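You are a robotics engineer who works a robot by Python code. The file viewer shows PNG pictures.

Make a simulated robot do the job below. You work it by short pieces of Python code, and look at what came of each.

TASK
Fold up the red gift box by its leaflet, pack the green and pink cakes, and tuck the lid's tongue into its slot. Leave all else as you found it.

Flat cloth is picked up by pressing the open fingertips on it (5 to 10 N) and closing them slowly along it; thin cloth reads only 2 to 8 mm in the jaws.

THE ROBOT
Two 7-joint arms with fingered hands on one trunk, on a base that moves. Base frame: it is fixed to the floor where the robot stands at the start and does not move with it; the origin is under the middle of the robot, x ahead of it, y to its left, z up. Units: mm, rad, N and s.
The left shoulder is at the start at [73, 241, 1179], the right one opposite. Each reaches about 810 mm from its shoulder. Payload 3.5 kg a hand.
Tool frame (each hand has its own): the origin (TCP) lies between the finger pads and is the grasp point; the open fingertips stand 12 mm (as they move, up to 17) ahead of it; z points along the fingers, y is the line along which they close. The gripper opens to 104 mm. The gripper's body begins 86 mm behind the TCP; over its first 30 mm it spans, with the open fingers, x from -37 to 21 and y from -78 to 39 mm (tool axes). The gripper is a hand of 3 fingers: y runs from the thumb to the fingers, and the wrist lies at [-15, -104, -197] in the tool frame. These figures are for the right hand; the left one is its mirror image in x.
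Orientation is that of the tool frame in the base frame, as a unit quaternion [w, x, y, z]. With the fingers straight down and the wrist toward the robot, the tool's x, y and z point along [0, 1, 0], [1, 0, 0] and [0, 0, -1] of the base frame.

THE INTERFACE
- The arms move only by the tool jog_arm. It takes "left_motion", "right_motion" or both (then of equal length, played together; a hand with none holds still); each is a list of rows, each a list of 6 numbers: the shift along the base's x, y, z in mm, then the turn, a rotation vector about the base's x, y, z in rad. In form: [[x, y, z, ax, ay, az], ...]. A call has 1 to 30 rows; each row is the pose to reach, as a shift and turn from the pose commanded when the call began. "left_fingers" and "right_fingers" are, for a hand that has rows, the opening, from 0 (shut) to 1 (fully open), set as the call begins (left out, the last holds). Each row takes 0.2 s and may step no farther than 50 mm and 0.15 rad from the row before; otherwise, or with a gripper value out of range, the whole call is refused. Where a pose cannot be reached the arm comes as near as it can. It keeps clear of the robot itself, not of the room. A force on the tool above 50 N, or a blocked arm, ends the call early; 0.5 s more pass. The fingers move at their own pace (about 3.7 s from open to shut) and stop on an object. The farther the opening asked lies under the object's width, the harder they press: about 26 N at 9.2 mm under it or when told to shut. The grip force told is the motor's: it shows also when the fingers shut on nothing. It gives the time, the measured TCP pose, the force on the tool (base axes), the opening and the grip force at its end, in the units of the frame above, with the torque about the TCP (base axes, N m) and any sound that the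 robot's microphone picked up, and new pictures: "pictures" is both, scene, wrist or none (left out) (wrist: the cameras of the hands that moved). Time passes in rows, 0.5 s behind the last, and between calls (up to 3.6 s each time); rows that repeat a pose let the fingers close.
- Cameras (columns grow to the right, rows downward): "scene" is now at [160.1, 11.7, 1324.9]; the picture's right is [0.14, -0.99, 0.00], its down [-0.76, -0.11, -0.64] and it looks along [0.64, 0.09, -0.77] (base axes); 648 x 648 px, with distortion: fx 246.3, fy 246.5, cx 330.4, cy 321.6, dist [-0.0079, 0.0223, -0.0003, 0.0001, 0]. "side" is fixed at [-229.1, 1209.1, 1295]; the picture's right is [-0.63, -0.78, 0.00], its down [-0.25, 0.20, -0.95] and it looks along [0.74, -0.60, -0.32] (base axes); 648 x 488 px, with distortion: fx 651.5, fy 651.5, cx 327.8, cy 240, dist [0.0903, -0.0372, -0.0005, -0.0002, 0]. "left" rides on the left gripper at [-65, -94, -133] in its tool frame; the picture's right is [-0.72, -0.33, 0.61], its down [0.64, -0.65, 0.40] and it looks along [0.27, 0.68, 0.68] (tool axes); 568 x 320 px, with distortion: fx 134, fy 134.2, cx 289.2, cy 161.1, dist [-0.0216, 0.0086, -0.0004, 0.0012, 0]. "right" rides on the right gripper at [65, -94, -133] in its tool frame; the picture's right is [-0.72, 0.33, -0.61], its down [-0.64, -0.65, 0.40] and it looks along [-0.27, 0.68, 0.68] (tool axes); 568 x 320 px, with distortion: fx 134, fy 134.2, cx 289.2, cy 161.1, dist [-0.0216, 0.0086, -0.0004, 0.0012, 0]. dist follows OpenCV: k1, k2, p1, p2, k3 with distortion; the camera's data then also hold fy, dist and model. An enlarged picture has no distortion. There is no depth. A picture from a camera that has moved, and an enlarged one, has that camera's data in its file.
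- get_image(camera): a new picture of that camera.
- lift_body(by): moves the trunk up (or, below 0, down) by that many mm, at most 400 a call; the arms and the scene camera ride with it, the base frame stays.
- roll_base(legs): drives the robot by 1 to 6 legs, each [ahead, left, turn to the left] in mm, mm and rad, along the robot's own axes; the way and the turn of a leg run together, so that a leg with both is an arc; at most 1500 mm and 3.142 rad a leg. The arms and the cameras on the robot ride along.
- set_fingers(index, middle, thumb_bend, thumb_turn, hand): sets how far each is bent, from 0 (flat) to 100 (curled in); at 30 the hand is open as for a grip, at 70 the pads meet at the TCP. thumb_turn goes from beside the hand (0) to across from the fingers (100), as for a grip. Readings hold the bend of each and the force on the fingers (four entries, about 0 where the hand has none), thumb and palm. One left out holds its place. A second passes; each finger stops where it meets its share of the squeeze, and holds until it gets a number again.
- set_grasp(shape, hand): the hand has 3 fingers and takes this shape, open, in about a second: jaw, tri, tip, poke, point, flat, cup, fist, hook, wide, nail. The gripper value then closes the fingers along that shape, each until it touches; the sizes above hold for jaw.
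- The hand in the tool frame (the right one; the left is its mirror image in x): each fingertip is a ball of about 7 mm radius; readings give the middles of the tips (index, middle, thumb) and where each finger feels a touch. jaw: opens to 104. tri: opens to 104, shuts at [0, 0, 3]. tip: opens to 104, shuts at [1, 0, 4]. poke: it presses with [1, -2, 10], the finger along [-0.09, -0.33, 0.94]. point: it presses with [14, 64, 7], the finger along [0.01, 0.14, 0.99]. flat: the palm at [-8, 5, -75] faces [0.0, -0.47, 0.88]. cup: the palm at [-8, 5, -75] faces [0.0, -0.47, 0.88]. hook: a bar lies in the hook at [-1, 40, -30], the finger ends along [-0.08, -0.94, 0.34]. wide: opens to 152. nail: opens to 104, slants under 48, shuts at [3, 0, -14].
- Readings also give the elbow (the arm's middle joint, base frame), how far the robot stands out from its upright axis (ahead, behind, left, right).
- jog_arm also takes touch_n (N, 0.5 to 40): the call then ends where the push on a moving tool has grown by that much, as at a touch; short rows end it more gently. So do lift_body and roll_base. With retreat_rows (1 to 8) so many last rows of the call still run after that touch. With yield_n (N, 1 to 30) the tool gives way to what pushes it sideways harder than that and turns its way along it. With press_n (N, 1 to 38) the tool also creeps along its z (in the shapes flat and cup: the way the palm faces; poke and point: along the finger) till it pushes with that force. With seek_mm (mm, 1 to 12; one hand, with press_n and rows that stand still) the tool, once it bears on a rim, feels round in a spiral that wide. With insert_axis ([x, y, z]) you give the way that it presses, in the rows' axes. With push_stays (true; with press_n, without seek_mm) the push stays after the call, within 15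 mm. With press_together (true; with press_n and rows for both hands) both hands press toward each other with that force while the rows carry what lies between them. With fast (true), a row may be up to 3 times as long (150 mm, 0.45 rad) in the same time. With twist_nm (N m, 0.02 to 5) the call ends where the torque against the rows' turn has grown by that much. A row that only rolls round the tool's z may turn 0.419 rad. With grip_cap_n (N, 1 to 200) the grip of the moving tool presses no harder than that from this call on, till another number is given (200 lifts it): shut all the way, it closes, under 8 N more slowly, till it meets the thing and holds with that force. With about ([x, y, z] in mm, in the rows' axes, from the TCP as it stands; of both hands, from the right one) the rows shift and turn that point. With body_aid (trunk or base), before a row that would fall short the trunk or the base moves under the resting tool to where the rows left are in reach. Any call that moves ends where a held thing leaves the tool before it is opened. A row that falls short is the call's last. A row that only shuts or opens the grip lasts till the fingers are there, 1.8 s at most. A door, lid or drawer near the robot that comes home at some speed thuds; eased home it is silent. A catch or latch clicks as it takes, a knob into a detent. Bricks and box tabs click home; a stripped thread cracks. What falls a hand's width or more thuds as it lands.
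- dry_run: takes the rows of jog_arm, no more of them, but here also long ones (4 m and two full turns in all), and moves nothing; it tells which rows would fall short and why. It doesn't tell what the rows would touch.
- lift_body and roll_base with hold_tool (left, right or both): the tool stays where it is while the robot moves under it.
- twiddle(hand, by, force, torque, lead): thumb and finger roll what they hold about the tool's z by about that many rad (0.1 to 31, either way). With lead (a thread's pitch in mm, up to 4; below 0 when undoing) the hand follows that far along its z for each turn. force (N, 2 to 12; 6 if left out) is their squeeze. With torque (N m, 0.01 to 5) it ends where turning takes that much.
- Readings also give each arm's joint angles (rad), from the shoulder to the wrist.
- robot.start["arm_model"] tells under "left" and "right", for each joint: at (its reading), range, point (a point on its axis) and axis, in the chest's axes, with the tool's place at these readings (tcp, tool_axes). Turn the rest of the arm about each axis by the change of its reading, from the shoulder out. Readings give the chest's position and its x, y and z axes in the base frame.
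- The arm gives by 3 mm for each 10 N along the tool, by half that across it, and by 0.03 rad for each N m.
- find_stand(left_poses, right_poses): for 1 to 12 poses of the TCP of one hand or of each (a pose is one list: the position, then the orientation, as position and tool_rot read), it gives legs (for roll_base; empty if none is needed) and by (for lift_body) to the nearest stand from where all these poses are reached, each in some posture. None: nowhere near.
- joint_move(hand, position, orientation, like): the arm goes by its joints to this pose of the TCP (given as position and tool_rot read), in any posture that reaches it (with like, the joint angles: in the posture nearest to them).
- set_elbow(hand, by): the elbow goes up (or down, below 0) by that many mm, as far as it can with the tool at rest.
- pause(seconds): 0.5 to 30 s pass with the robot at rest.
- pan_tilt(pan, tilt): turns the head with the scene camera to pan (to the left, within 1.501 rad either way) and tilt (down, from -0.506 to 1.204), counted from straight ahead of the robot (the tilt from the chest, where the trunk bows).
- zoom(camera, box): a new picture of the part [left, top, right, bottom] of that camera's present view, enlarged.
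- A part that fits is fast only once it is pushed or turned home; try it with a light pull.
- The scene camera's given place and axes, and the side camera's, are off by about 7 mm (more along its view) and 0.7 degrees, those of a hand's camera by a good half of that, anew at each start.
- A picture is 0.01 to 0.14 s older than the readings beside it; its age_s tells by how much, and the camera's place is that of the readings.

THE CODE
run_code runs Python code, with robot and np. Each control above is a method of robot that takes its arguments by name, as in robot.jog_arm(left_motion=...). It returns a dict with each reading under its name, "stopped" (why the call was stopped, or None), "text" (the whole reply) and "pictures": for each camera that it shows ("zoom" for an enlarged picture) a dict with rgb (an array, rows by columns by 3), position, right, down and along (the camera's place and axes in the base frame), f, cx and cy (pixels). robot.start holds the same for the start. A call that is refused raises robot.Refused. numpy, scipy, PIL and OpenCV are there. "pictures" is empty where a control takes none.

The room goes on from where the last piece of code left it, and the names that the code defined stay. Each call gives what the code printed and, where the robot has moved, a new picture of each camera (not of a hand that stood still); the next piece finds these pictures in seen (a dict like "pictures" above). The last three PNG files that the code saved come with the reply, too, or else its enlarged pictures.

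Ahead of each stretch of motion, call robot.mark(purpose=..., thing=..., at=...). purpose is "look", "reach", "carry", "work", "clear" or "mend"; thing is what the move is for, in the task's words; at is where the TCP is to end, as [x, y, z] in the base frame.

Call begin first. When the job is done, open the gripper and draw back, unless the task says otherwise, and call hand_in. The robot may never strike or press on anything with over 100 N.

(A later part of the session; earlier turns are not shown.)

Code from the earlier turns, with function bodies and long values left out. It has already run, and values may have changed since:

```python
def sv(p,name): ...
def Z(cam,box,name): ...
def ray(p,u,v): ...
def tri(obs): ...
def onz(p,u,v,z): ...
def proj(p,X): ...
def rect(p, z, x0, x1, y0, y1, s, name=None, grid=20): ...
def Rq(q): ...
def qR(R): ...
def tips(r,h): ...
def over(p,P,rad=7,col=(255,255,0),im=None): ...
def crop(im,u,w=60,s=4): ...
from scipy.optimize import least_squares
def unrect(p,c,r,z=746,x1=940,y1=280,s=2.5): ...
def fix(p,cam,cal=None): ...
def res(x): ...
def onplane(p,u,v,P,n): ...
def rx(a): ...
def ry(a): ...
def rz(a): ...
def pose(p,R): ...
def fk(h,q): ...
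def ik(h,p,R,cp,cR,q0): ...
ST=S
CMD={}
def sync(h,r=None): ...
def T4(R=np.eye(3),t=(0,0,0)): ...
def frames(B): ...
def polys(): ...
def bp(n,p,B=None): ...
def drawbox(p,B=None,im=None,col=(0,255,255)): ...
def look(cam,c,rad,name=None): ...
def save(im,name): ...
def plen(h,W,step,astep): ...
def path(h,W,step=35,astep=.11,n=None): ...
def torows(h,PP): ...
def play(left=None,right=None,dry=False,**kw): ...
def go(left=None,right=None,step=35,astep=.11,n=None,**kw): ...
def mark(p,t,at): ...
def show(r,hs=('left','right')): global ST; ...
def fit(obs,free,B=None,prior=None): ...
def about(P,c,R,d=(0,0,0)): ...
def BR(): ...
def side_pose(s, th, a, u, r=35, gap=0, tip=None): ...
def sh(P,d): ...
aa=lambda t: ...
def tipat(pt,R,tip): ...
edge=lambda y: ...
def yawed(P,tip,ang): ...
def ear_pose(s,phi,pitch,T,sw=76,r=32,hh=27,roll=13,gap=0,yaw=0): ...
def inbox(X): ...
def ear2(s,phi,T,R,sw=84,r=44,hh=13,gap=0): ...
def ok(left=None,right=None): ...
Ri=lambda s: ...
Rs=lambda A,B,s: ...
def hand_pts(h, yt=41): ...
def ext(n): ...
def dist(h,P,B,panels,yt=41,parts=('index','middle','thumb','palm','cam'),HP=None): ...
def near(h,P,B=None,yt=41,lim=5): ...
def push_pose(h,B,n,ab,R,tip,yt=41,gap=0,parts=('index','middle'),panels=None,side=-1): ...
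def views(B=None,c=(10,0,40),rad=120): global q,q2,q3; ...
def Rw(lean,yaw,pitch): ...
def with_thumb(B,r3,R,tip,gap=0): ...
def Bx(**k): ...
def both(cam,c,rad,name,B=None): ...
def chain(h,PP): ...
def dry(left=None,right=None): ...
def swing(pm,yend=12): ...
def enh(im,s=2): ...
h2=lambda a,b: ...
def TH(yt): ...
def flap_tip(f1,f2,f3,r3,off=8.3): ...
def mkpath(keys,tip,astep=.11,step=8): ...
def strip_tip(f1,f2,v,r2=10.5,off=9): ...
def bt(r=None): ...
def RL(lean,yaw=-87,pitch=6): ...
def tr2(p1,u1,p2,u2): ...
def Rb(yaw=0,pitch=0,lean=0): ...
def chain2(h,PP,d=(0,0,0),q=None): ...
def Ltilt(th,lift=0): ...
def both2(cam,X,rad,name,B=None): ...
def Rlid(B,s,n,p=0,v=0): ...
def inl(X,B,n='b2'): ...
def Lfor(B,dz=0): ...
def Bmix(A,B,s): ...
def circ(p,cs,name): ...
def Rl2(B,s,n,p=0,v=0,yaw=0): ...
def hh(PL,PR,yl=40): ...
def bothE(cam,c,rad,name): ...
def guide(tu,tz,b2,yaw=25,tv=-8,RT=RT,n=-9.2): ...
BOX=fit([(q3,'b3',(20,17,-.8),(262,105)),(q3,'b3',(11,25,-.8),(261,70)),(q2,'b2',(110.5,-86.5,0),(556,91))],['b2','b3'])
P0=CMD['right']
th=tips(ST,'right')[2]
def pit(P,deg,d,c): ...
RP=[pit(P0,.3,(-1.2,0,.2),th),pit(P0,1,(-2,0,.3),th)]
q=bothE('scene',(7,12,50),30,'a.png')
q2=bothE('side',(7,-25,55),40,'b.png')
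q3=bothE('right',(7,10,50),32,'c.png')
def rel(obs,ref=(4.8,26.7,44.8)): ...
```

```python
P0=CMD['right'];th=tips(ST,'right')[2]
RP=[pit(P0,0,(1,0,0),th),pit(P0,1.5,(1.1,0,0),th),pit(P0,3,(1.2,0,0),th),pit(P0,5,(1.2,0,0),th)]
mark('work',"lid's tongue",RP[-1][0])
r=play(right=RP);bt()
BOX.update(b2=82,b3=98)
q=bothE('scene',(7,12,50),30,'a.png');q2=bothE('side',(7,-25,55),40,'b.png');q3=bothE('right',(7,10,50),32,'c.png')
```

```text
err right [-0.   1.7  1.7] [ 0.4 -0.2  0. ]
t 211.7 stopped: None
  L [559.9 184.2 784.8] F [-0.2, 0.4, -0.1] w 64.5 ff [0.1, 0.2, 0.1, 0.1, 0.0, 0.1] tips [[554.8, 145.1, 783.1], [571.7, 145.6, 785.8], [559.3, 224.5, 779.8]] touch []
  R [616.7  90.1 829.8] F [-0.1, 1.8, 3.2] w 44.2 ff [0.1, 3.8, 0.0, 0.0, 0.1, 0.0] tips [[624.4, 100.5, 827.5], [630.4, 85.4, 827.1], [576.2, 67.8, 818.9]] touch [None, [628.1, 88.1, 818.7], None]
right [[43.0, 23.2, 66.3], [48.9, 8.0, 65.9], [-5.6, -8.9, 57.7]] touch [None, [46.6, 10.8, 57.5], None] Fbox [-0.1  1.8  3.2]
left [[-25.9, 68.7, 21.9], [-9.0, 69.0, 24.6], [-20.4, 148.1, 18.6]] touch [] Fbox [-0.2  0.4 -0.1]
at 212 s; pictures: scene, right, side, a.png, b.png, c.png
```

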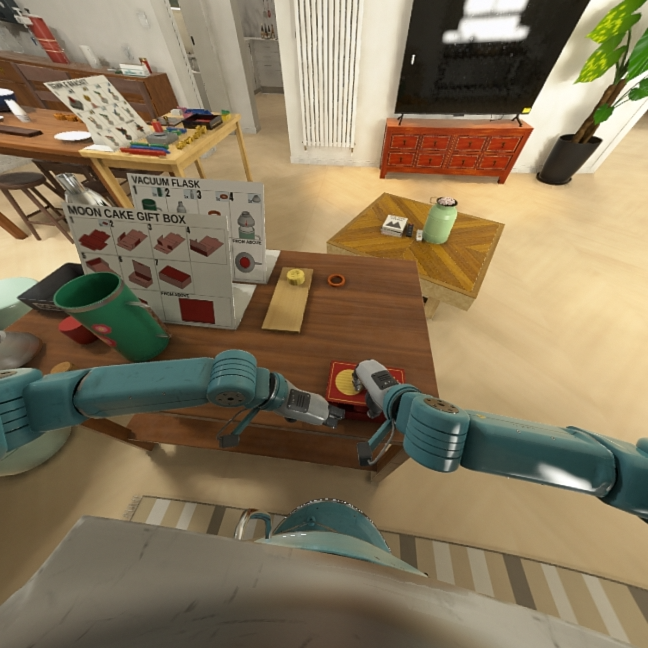

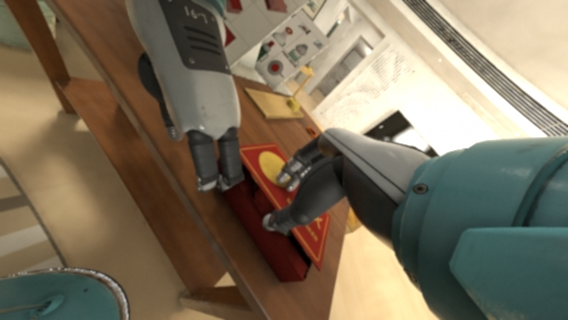

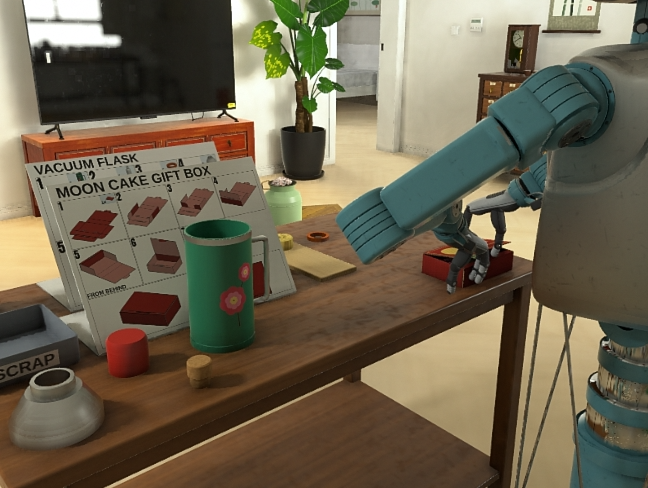

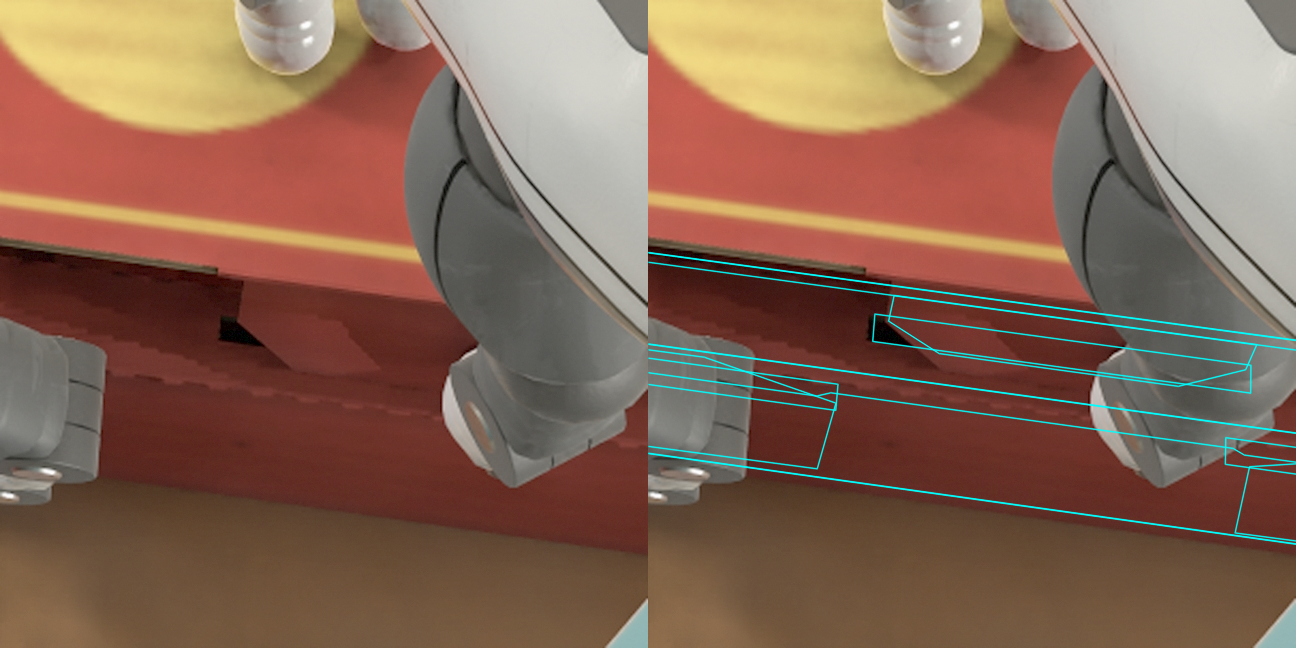

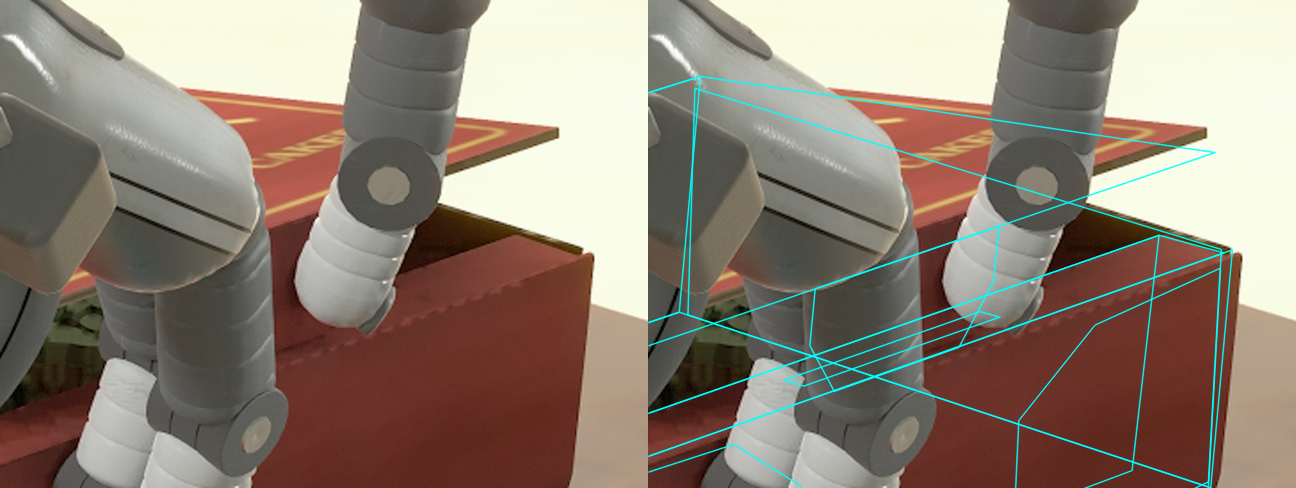

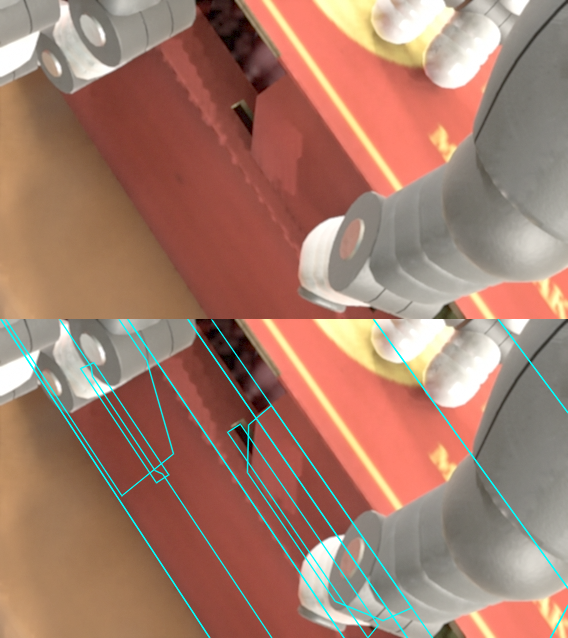

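```python
print(ST['right_fingertips'],ST['right_bend'])
P0=CMD['right'];mi=tips(ST,'right')[1]
RP=[pit(P0,-2.5,(0,0,.5),mi),pit(P0,-4.3,(.8,0,.6),mi),pit(P0,-4.3,(1.8,0,.6),mi),pit(P0,-4.3,(2.8,0,.6),mi),pit(P0,-4.3,(3.6,0,.6),mi)]
mark('work',"lid's tongue",RP[-1][0])
r=play(right=RP);bt();print(ST['right_fingertips'],ST['right_bend'])
BOX.update(b2=80.3,b3=99)
q=bothE('scene',(7,12,50),30,'a.png');q2=bothE('side',(7,-25,55),40,'b.png');q3=bothE('right',(7,10,50),32,'c.png')
```

```text
[[5.9, 10.7, 4.7], [-10.3, 9.7, 4.2], [-3.0, -47.4, 1.9]] [66.0, 68.0, 43.0, 100.0]
  err right [ 0.   0.2 -0. ] [0.4 0.1 0.1]
t 213.5 stopped: None
  L [560.  184.1 784.8] F [-1.6, -0.6, -0.6] w 64.5 ff [0.0, 0.2, 0.0, 0.1, 0.0, 0.0] tips [[554.8, 145.0, 783.2], [571.7, 145.4, 785.8], [559.6, 224.4, 779.7]] touch []
  R [620.3  88.7 827.7] F [-0.2, -1.3, 0.7] w 43.2 ff [0.1, 0.9, 0.0, 0.1, 0.3, 0.1] tips [[627.0, 99.5, 825.7], [633.9, 84.0, 825.8], [580.4, 64.9, 814.0]] touch [None, [633.0, 88.0, 817.3], [586.2, 63.4, 810.2]]
right [[45.7, 22.2, 64.5], [52.3, 6.6, 64.6], [-1.5, -11.8, 52.8]] touch [None, [51.5, 10.6, 56.1], [4.4, -13.3, 49.0]] Fbox [-0.2 -1.3  0.7]
left [[-25.9, 68.7, 22.0], [-9.0, 68.8, 24.6], [-20.1, 148.0, 18.5]] touch [] Fbox [-1.6 -0.6 -0.6]
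[[6.8, 9.9, 4.7], [-10.2, 9.4, 4.2], [-4.2, -48.3, 1.6]] [68.0, 67.0, 42.0, 100.0]
at 214 s; pictures: scene, right, side, a.png, b.png, c.png
```

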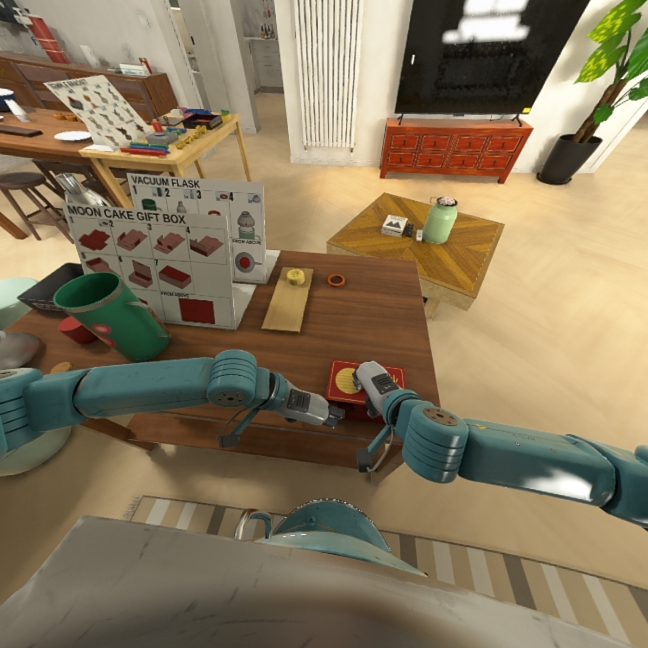

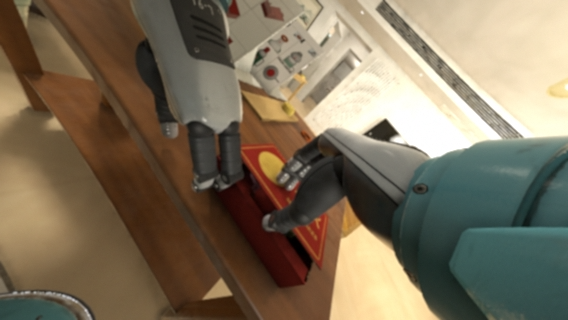

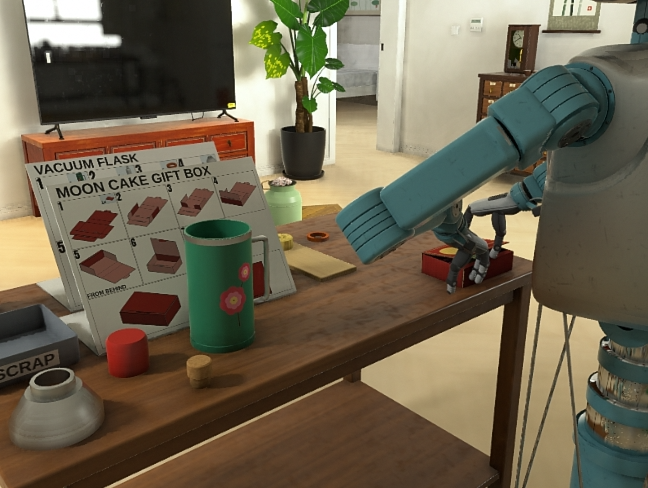

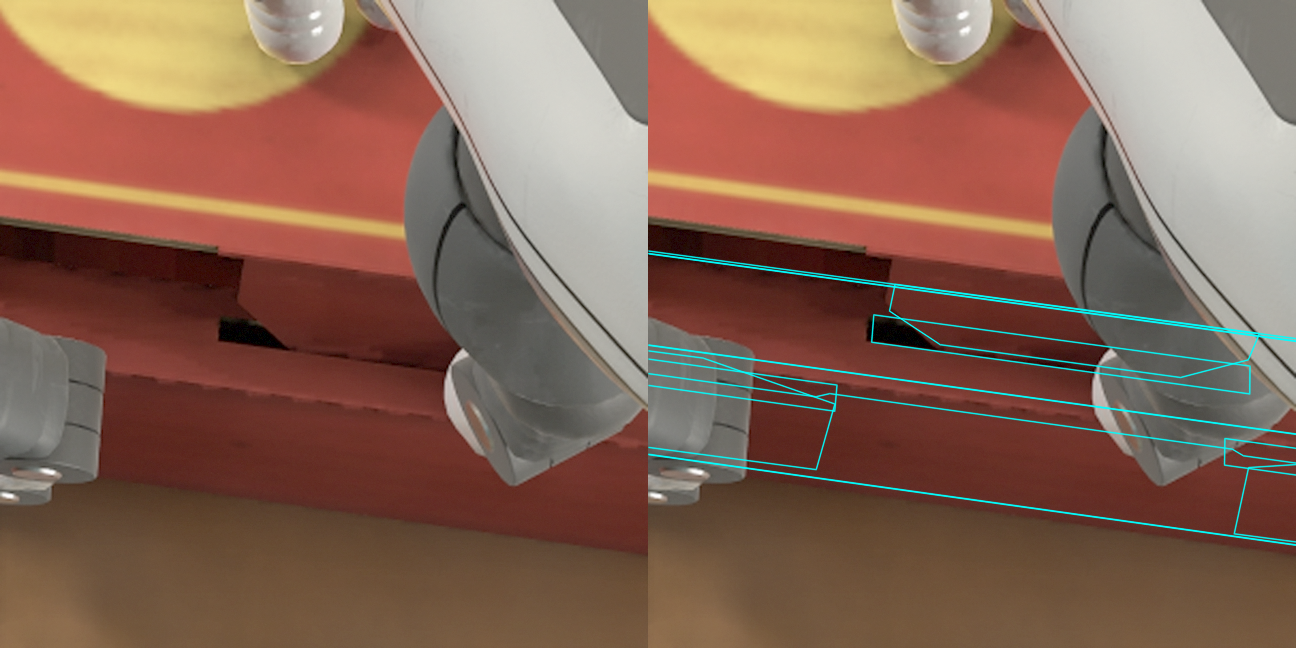

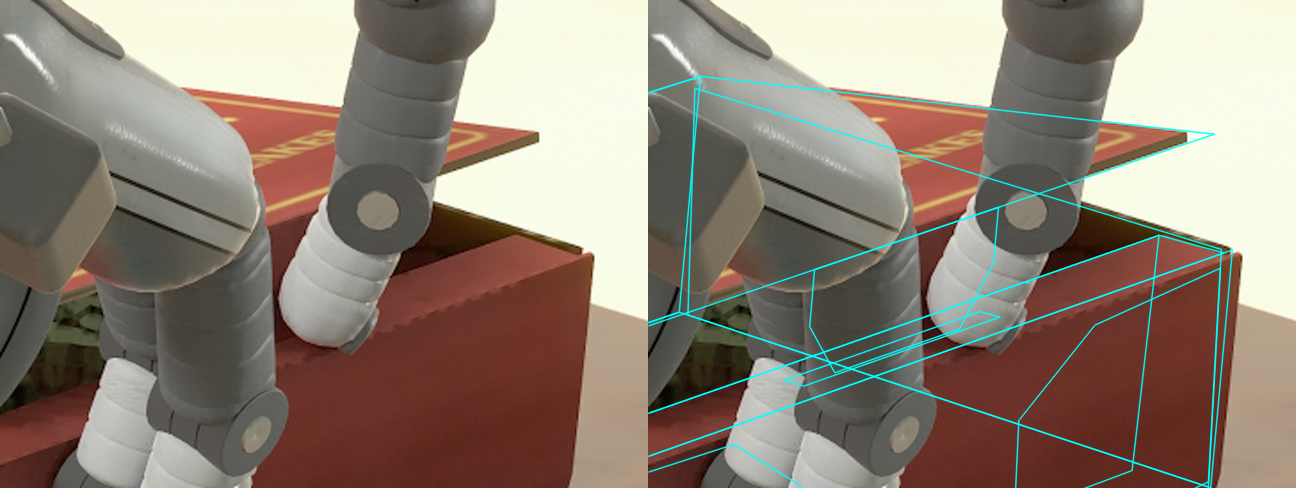

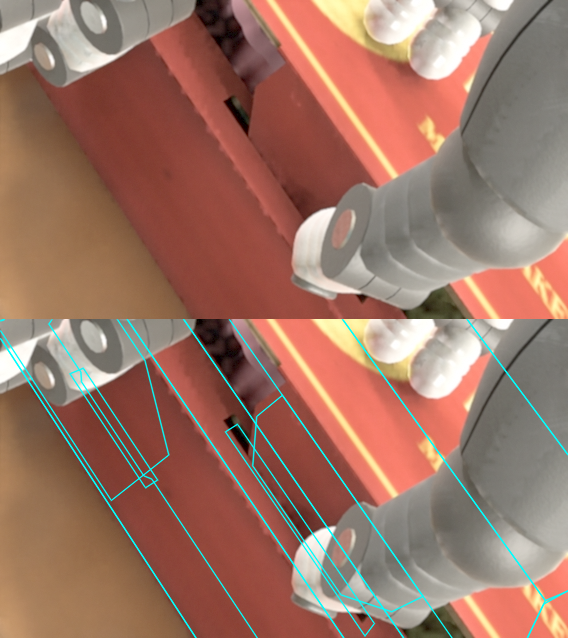

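```python
P0=CMD['right'];mi=tips(ST,'right')[1]
RP=[pit(P0,1.5,(0,0,-1.3),mi),pit(P0,3.2,(0,0,-2.8),mi),pit(P0,5.5,(-.7,0,-4.5),mi)]
mark('work',"lid's tongue",RP[-1][0])
r=play(right=RP);bt();print(ST['right_fingertips'],ST['right_bend'])
BOX.update(b2=86,b1=88,b3=90)
q=bothE('scene',(7,12,50),30,'a.png');q2=bothE('side',(7,-25,55),40,'b.png');q3=bothE('right',(7,10,50),32,'c.png')
```

```text
t 214.6 stopped: stopped in row 3 (right hand): the held thing left the tool; the commanded pose is now the measured one
  L [560.  184.1 784.8] F [0.8, 0.6, 0.6] w 64.5 ff [0.0, 0.2, 0.0, 0.0, 0.0, 0.0] tips [[554.8, 145.0, 783.2], [571.7, 145.4, 785.8], [559.6, 224.4, 779.7]] touch []
  R [618.4  89.7 825.1] F [-0.6, 0.5, 2.2] w 43.2 ff [0.0, 0.9, 0.0, 0.0, 0.0, 0.0] tips [[624.9, 100.5, 822.5], [631.8, 84.9, 822.1], [578.6, 67.0, 815.1]] touch [None, [634.4, 81.5, 813.8], None]
right [[43.6, 23.2, 61.3], [50.2, 7.6, 60.9], [-3.2, -9.7, 53.9]] touch [None, [52.8, 4.1, 52.6], None] Fbox [-0.6  0.5  2.2]
left [[-25.9, 68.7, 22.0], [-9.0, 68.8, 24.6], [-20.1, 148.0, 18.5]] touch [] Fbox [0.8 0.6 0.6]
[[6.8, 9.9, 4.7], [-10.2, 9.4, 4.2], [-3.7, -46.7, 1.9]] [67.0, 67.0, 43.0, 100.0]
at 215 s; pictures: scene, right, side, a.png, b.png, c.png
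```

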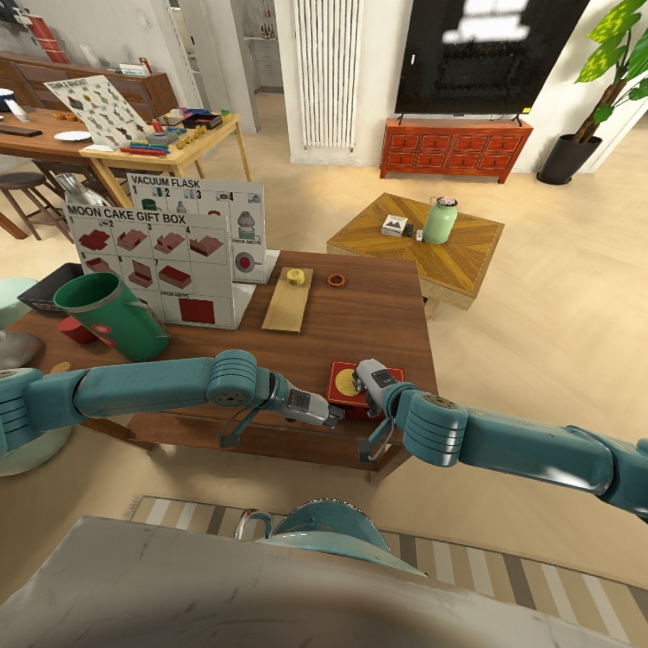

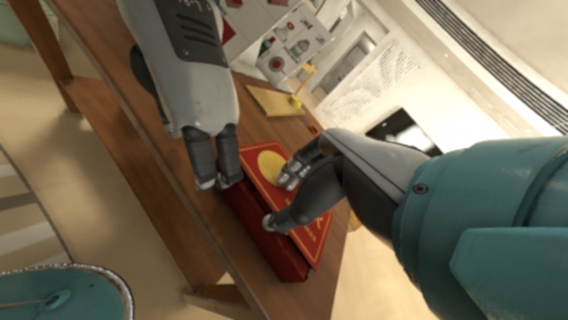

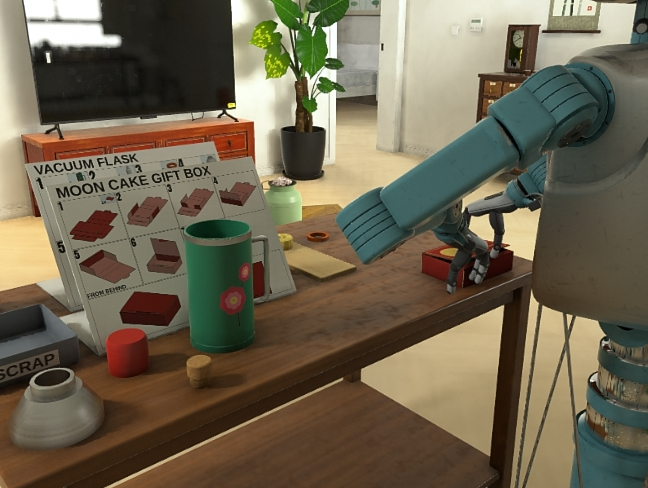

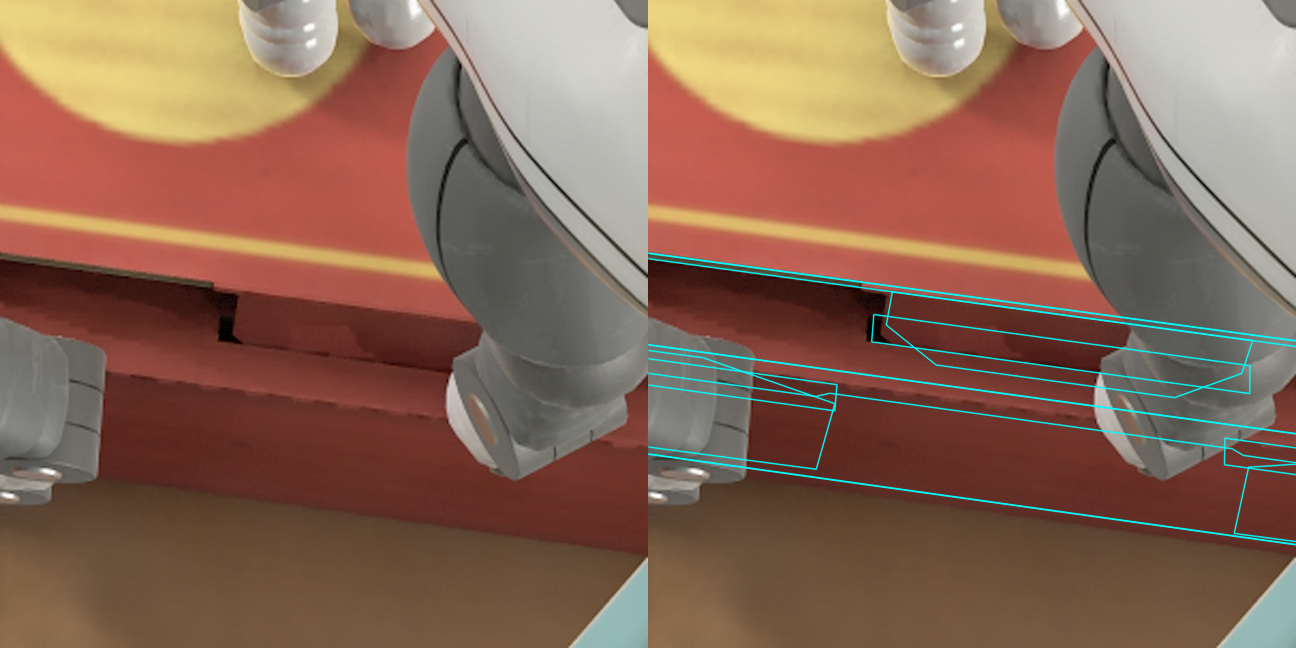

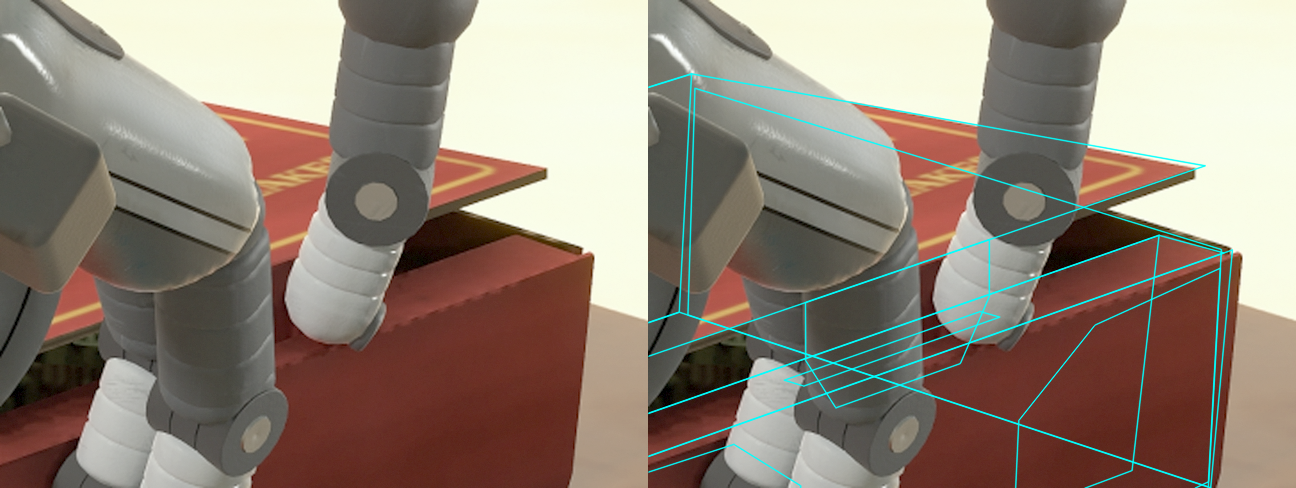

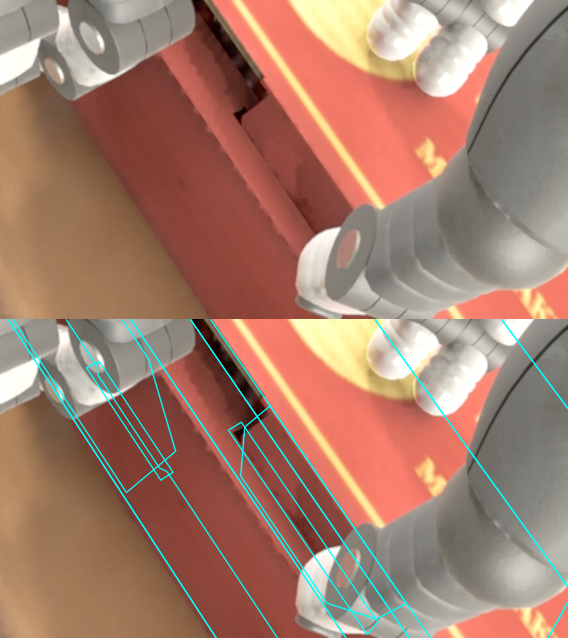

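```python
P0=CMD['right'];mi=tips(ST,'right')[1]
RP=[pit(P0,a,(du,0,dz),mi) for a,du,dz in((3.5,-1.5,-1.7),(7,-3,-3.4),(10,-4,-5),(12,-4.5,-6.5),(13,-4.5,-8),(13,-4.5,-9.3))]
mark('work',"lid's tongue",RP[-1][0])
r=play(right=RP);bt();print(ST['right_fingertips'],ST['right_bend'])
BOX.update(b2=90,b1=90,b3=90)
q=bothE('scene',(40,0,40),120,'a.png');q2=bothE('side',(50,0,40),100,'b.png');q3=bothE('right',(7,10,50),45,'c.png')
```

```text
err right [-1.4  1.2  4.5] [ 0.4 -0.2  0.1]
t 216.2 stopped: None heard=click
  !! heard: click
  L [559.7 184.4 784.9] F [0.3, -0.4, -0.2] w 64.5 ff [0.1, 0.0, 0.1, 0.0, 0.0, 0.1] tips [[554.5, 145.3, 783.2], [571.4, 145.7, 785.8], [559.3, 224.7, 779.9]] touch []
  R [613.5  90.9 823.2] F [-0.3, 3.1, 7.2] w 43.1 ff [0.1, 7.0, 0.0, 0.0, 0.1, 0.0] tips [[619.3, 101.7, 819.3], [628.7, 84.6, 817.4], [572.5, 68.1, 822.1]] touch [None, [627.0, 80.0, 809.2], None]
right [[37.9, 24.5, 58.1], [47.2, 7.3, 56.2], [-9.2, -8.5, 60.9]] touch [None, [45.3, 2.7, 48.0], None] Fbox [-0.3  3.1  7.2]
left [[-26.2, 69.0, 22.0], [-9.3, 69.1, 24.6], [-20.4, 148.3, 18.7]] touch [] Fbox [ 0.3 -0.4 -0.2]
[[6.8, 9.9, 4.7], [-12.8, 11.3, 3.7], [-3.7, -46.7, 1.9]] [68.0, 67.0, 43.0, 100.0]
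at 216 s; pictures: scene, right, side, a.png, b.png, c.png
```

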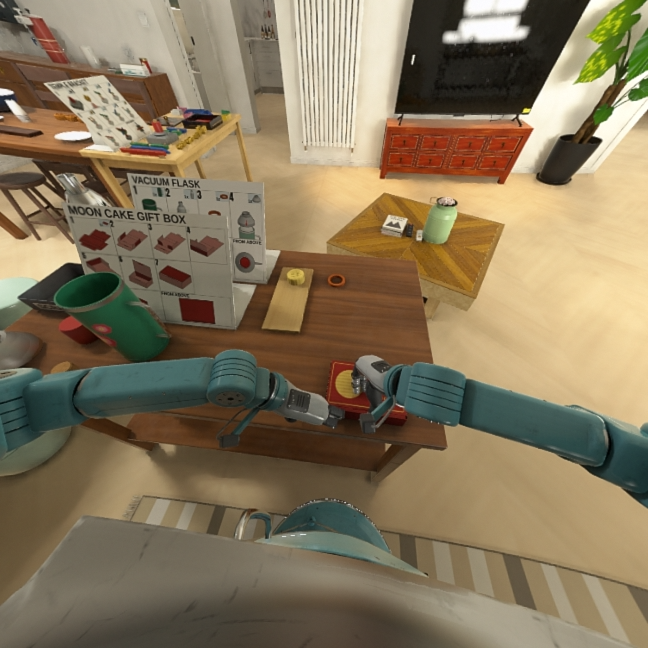

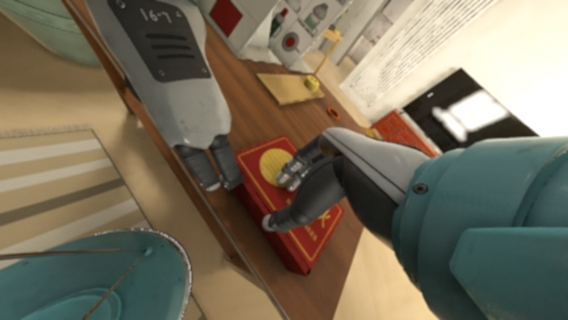

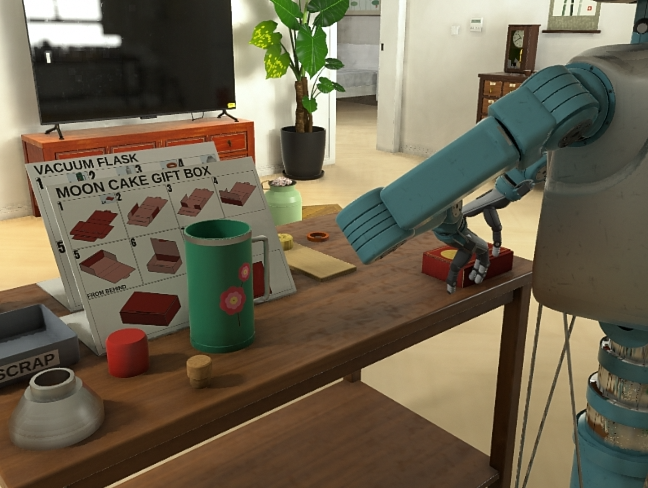

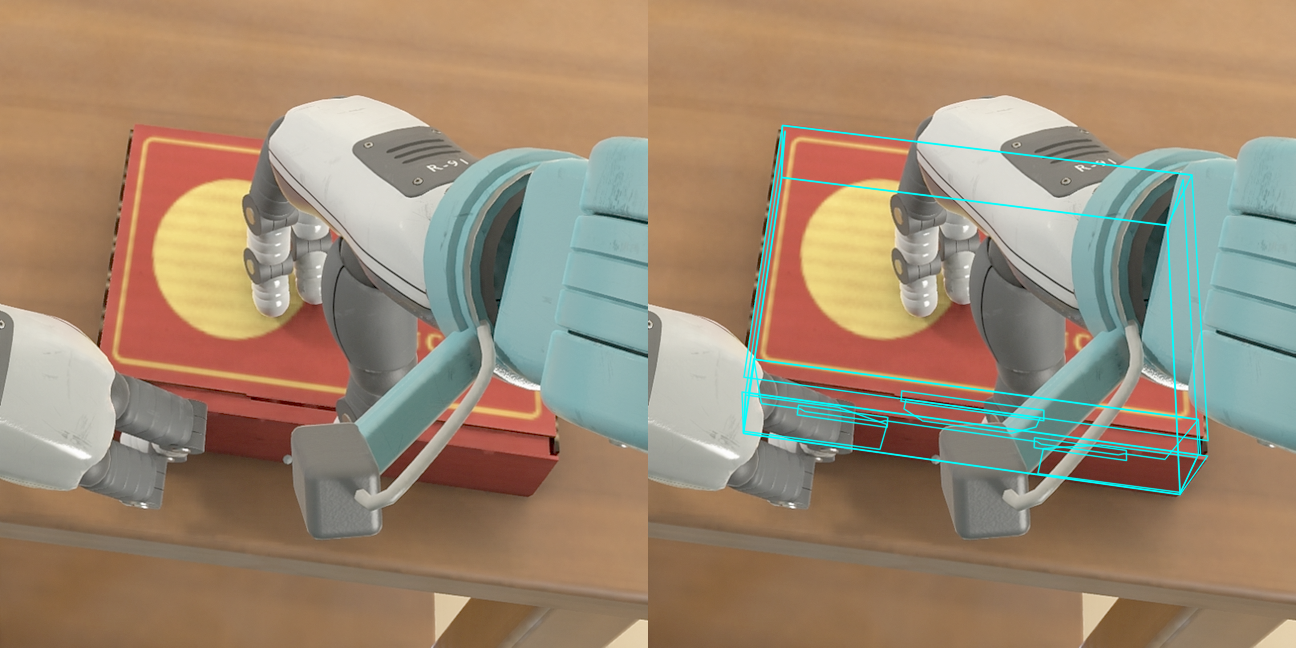

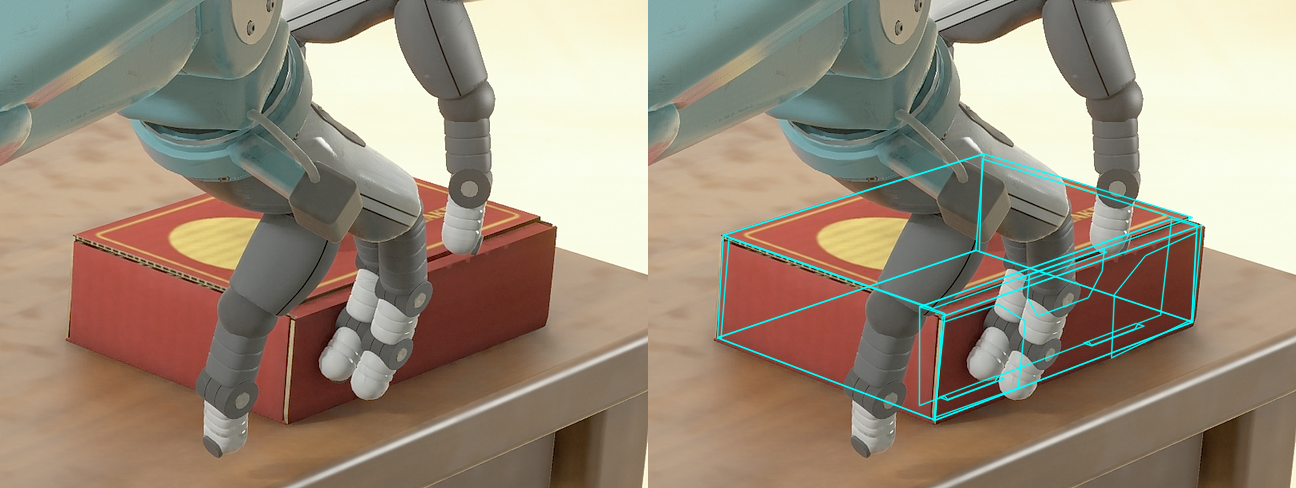

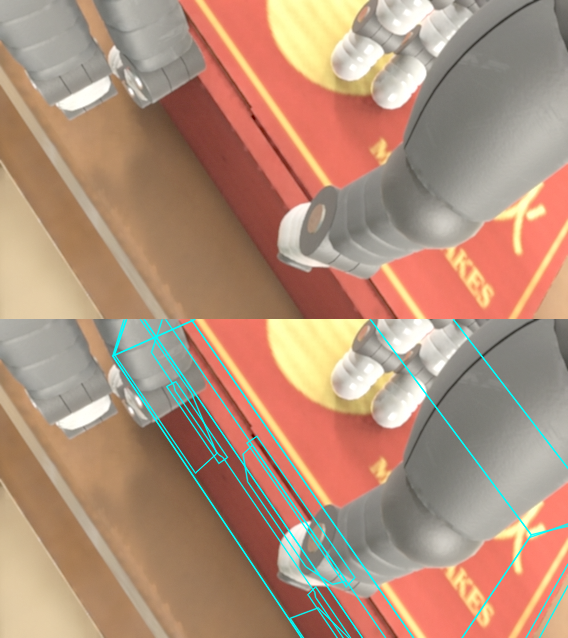

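```python
sync('left');P0=CMD['right'];L0=CMD['left']
RP=[sh(P0,d) for d in((-1,1,4),(-1.4,1.2,8),(-1.4,1.2,15),(-1.4,0,26))]
LP=[sh(L0,d) for d in((-1,0,0),(-4,0,1),(-7,2,5),(-9,6,14))]
mark('clear','red gift box',RP[-1][0])
r=play(left=LP,right=RP);bt()
q2=bothE('side',(50,0,40),100,'b.png');q3=bothE('right',(7,10,50),45,'c.png')
```

```text
err left [-0.  -1.4 -0.7] [0. 0. 0.]
  err right [ 0.2 -1.8 -0.8] [ 0.4 -0.2  0. ]
t 217.6 stopped: None
  L [550.6 188.9 798.2] F [-0.5, -0.1, -0.6] w 64.5 ff [0.0, 0.0, 0.0, 0.0, 0.0, 0.0] tips [[545.4, 149.8, 796.5], [562.3, 150.2, 799.1], [550.2, 229.2, 793.2]] touch []
  R [613.7  87.8 843.9] F [0.3, -0.1, 0.8] w 43.1 ff [0.1, 0.0, 0.1, 0.0, 0.1, 0.1] tips [[619.5, 98.6, 840.0], [627.2, 83.1, 838.2], [572.7, 65.1, 842.8]] touch []
right [[38.1, 21.4, 78.8], [45.6, 5.8, 77.0], [-9.1, -11.5, 81.6]] touch [] Fbox [ 0.3 -0.1  0.8]
left [[-35.3, 73.6, 35.3], [-18.4, 73.8, 37.9], [-29.4, 152.9, 32.0]] touch [] Fbox [-0.5 -0.1 -0.6]
at 218 s; pictures: scene, right, left, side, b.png, c.png
```

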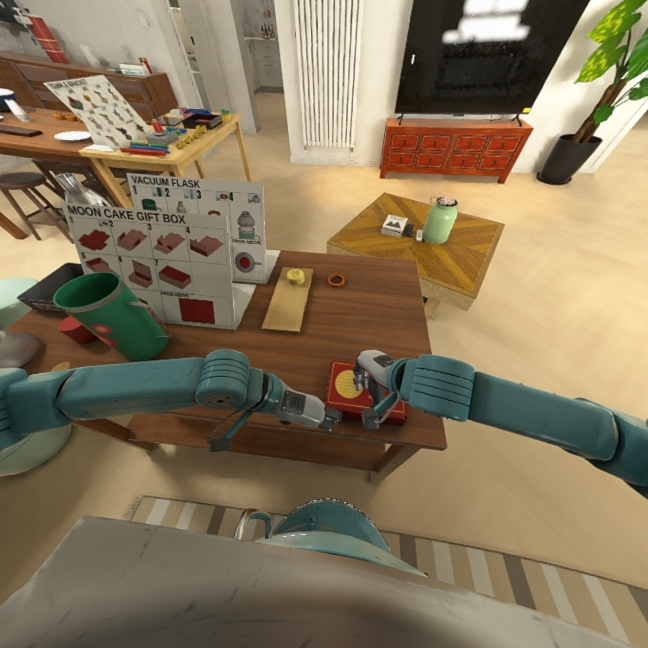

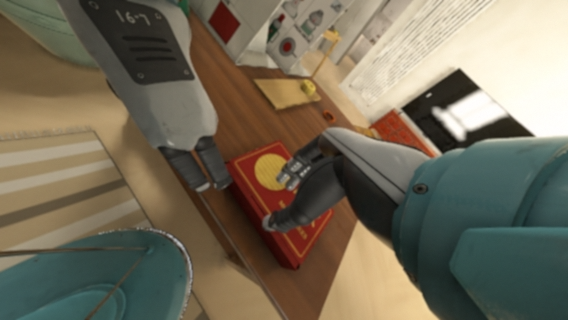

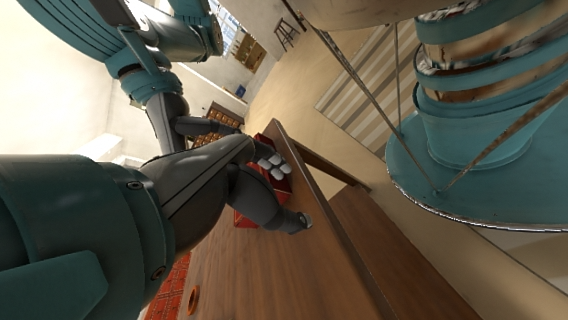

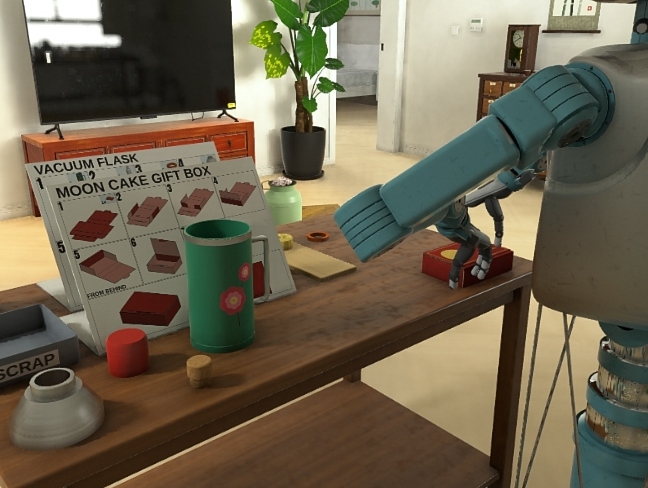

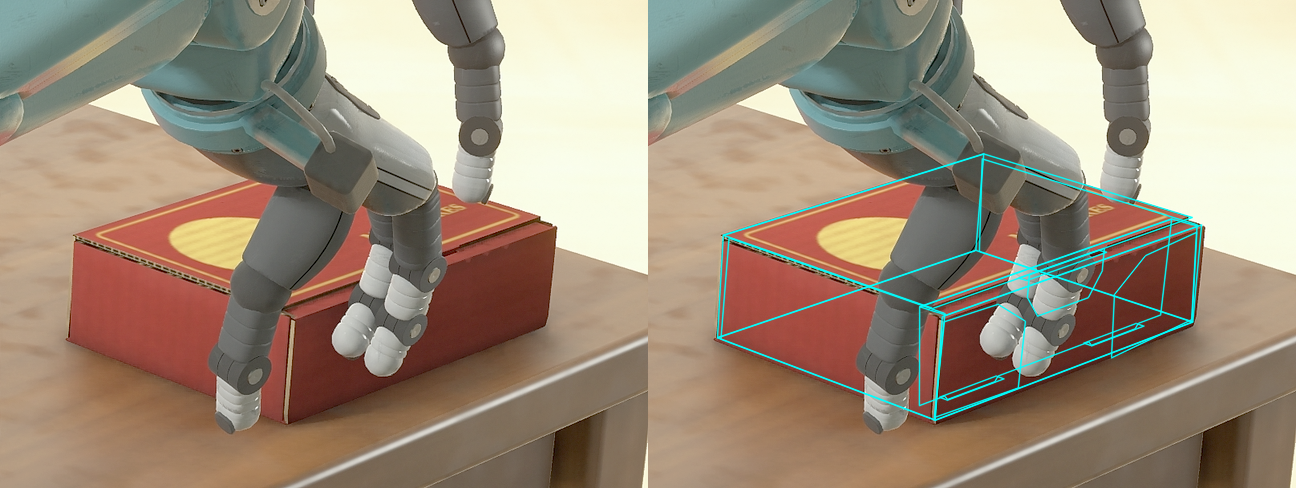

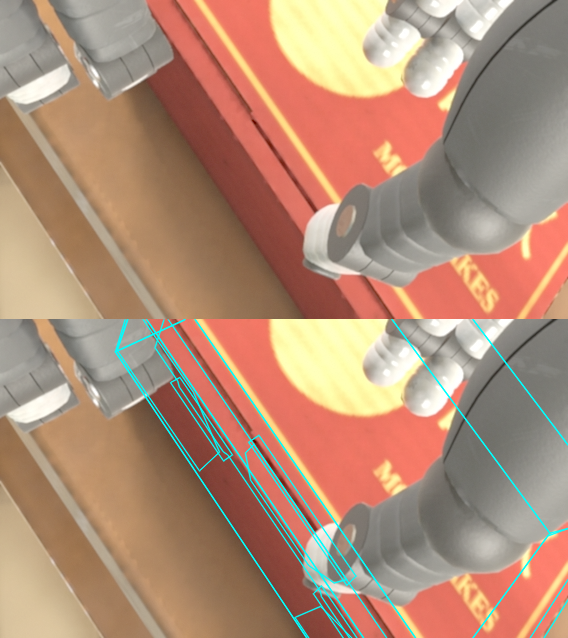

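```python
P0=CMD['right'];L0=CMD['left']
RW=[(P0[0]+[3,-25,35],P0[1]),(np.array([630,-45,915.]),P0[1])]
LW=[(L0[0]+[0,22,45],L0[1]),(np.array([590,265,890.]),L0[1])]
LP=path('left',LW,n=7);RP=path('right',RW,n=7)
assert ok(LP,RP);chain2('left',LP[2::2])
bad=[near('left',P,BOX,y,5) for P in LP for y in(40,59)];assert not any(bad),bad
mark('clear','red gift box',RP[-1][0])
r=play(left=LP,right=RP,left_fingers=1,right_fingers=1,grip_cap_n=200)
look('scene',bp('floor',(50,0,30)),125,'a.png');look('side',bp('floor',(55,0,25)),95,'b.png');look('scene',(850,450,800),420,'c.png');
```

```text
[ 0.9   1.01 -1.26  2.38  1.06 -0.88 -0.34] 0.0 0.14 [ 435.  590. 1050.] [ 534.  329. 1040.]
[ 0.96  1.09 -1.21  2.38  1.23 -0.88 -0.43] 0.0 0.13 [ 428.  605. 1073.] [ 547.  352. 1064.]
[ 1.01  1.15 -1.15  2.31  1.43 -0.9  -0.59] 0.0 0.21 [ 422.  614. 1091.] [ 573.  379. 1082.]
  err left [ 0.4 -1.6  0.1] [-0.2  0.   0.1]
  err right [ 0.4 -0.4 -0.8] [ 0.4 -0.2  0. ]
t 219.5 stopped: None
  L [590.4 263.4 890.1] F [0.0, 0.0, -0.2] w 103.3 ff [0.1, 0.0, 0.0, 0.1, 0.1, 0.0] tips [[585.7, 205.1, 889.0], [602.6, 204.7, 891.3], [589.6, 322.2, 884.8]] touch []
  R [630.4 -45.4 914.2] F [-0.5, 0.4, 0.0] w 101.0 ff [0.0, 0.1, 0.1, 0.0, 0.0, 0.0] tips [[680.6, -15.3, 910.9], [688.0, -29.5, 906.9], [576.7, -69.8, 913.8]] touch []
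at 220 s; pictures: scene, right, left, side, a.png, b.png, c.png
```

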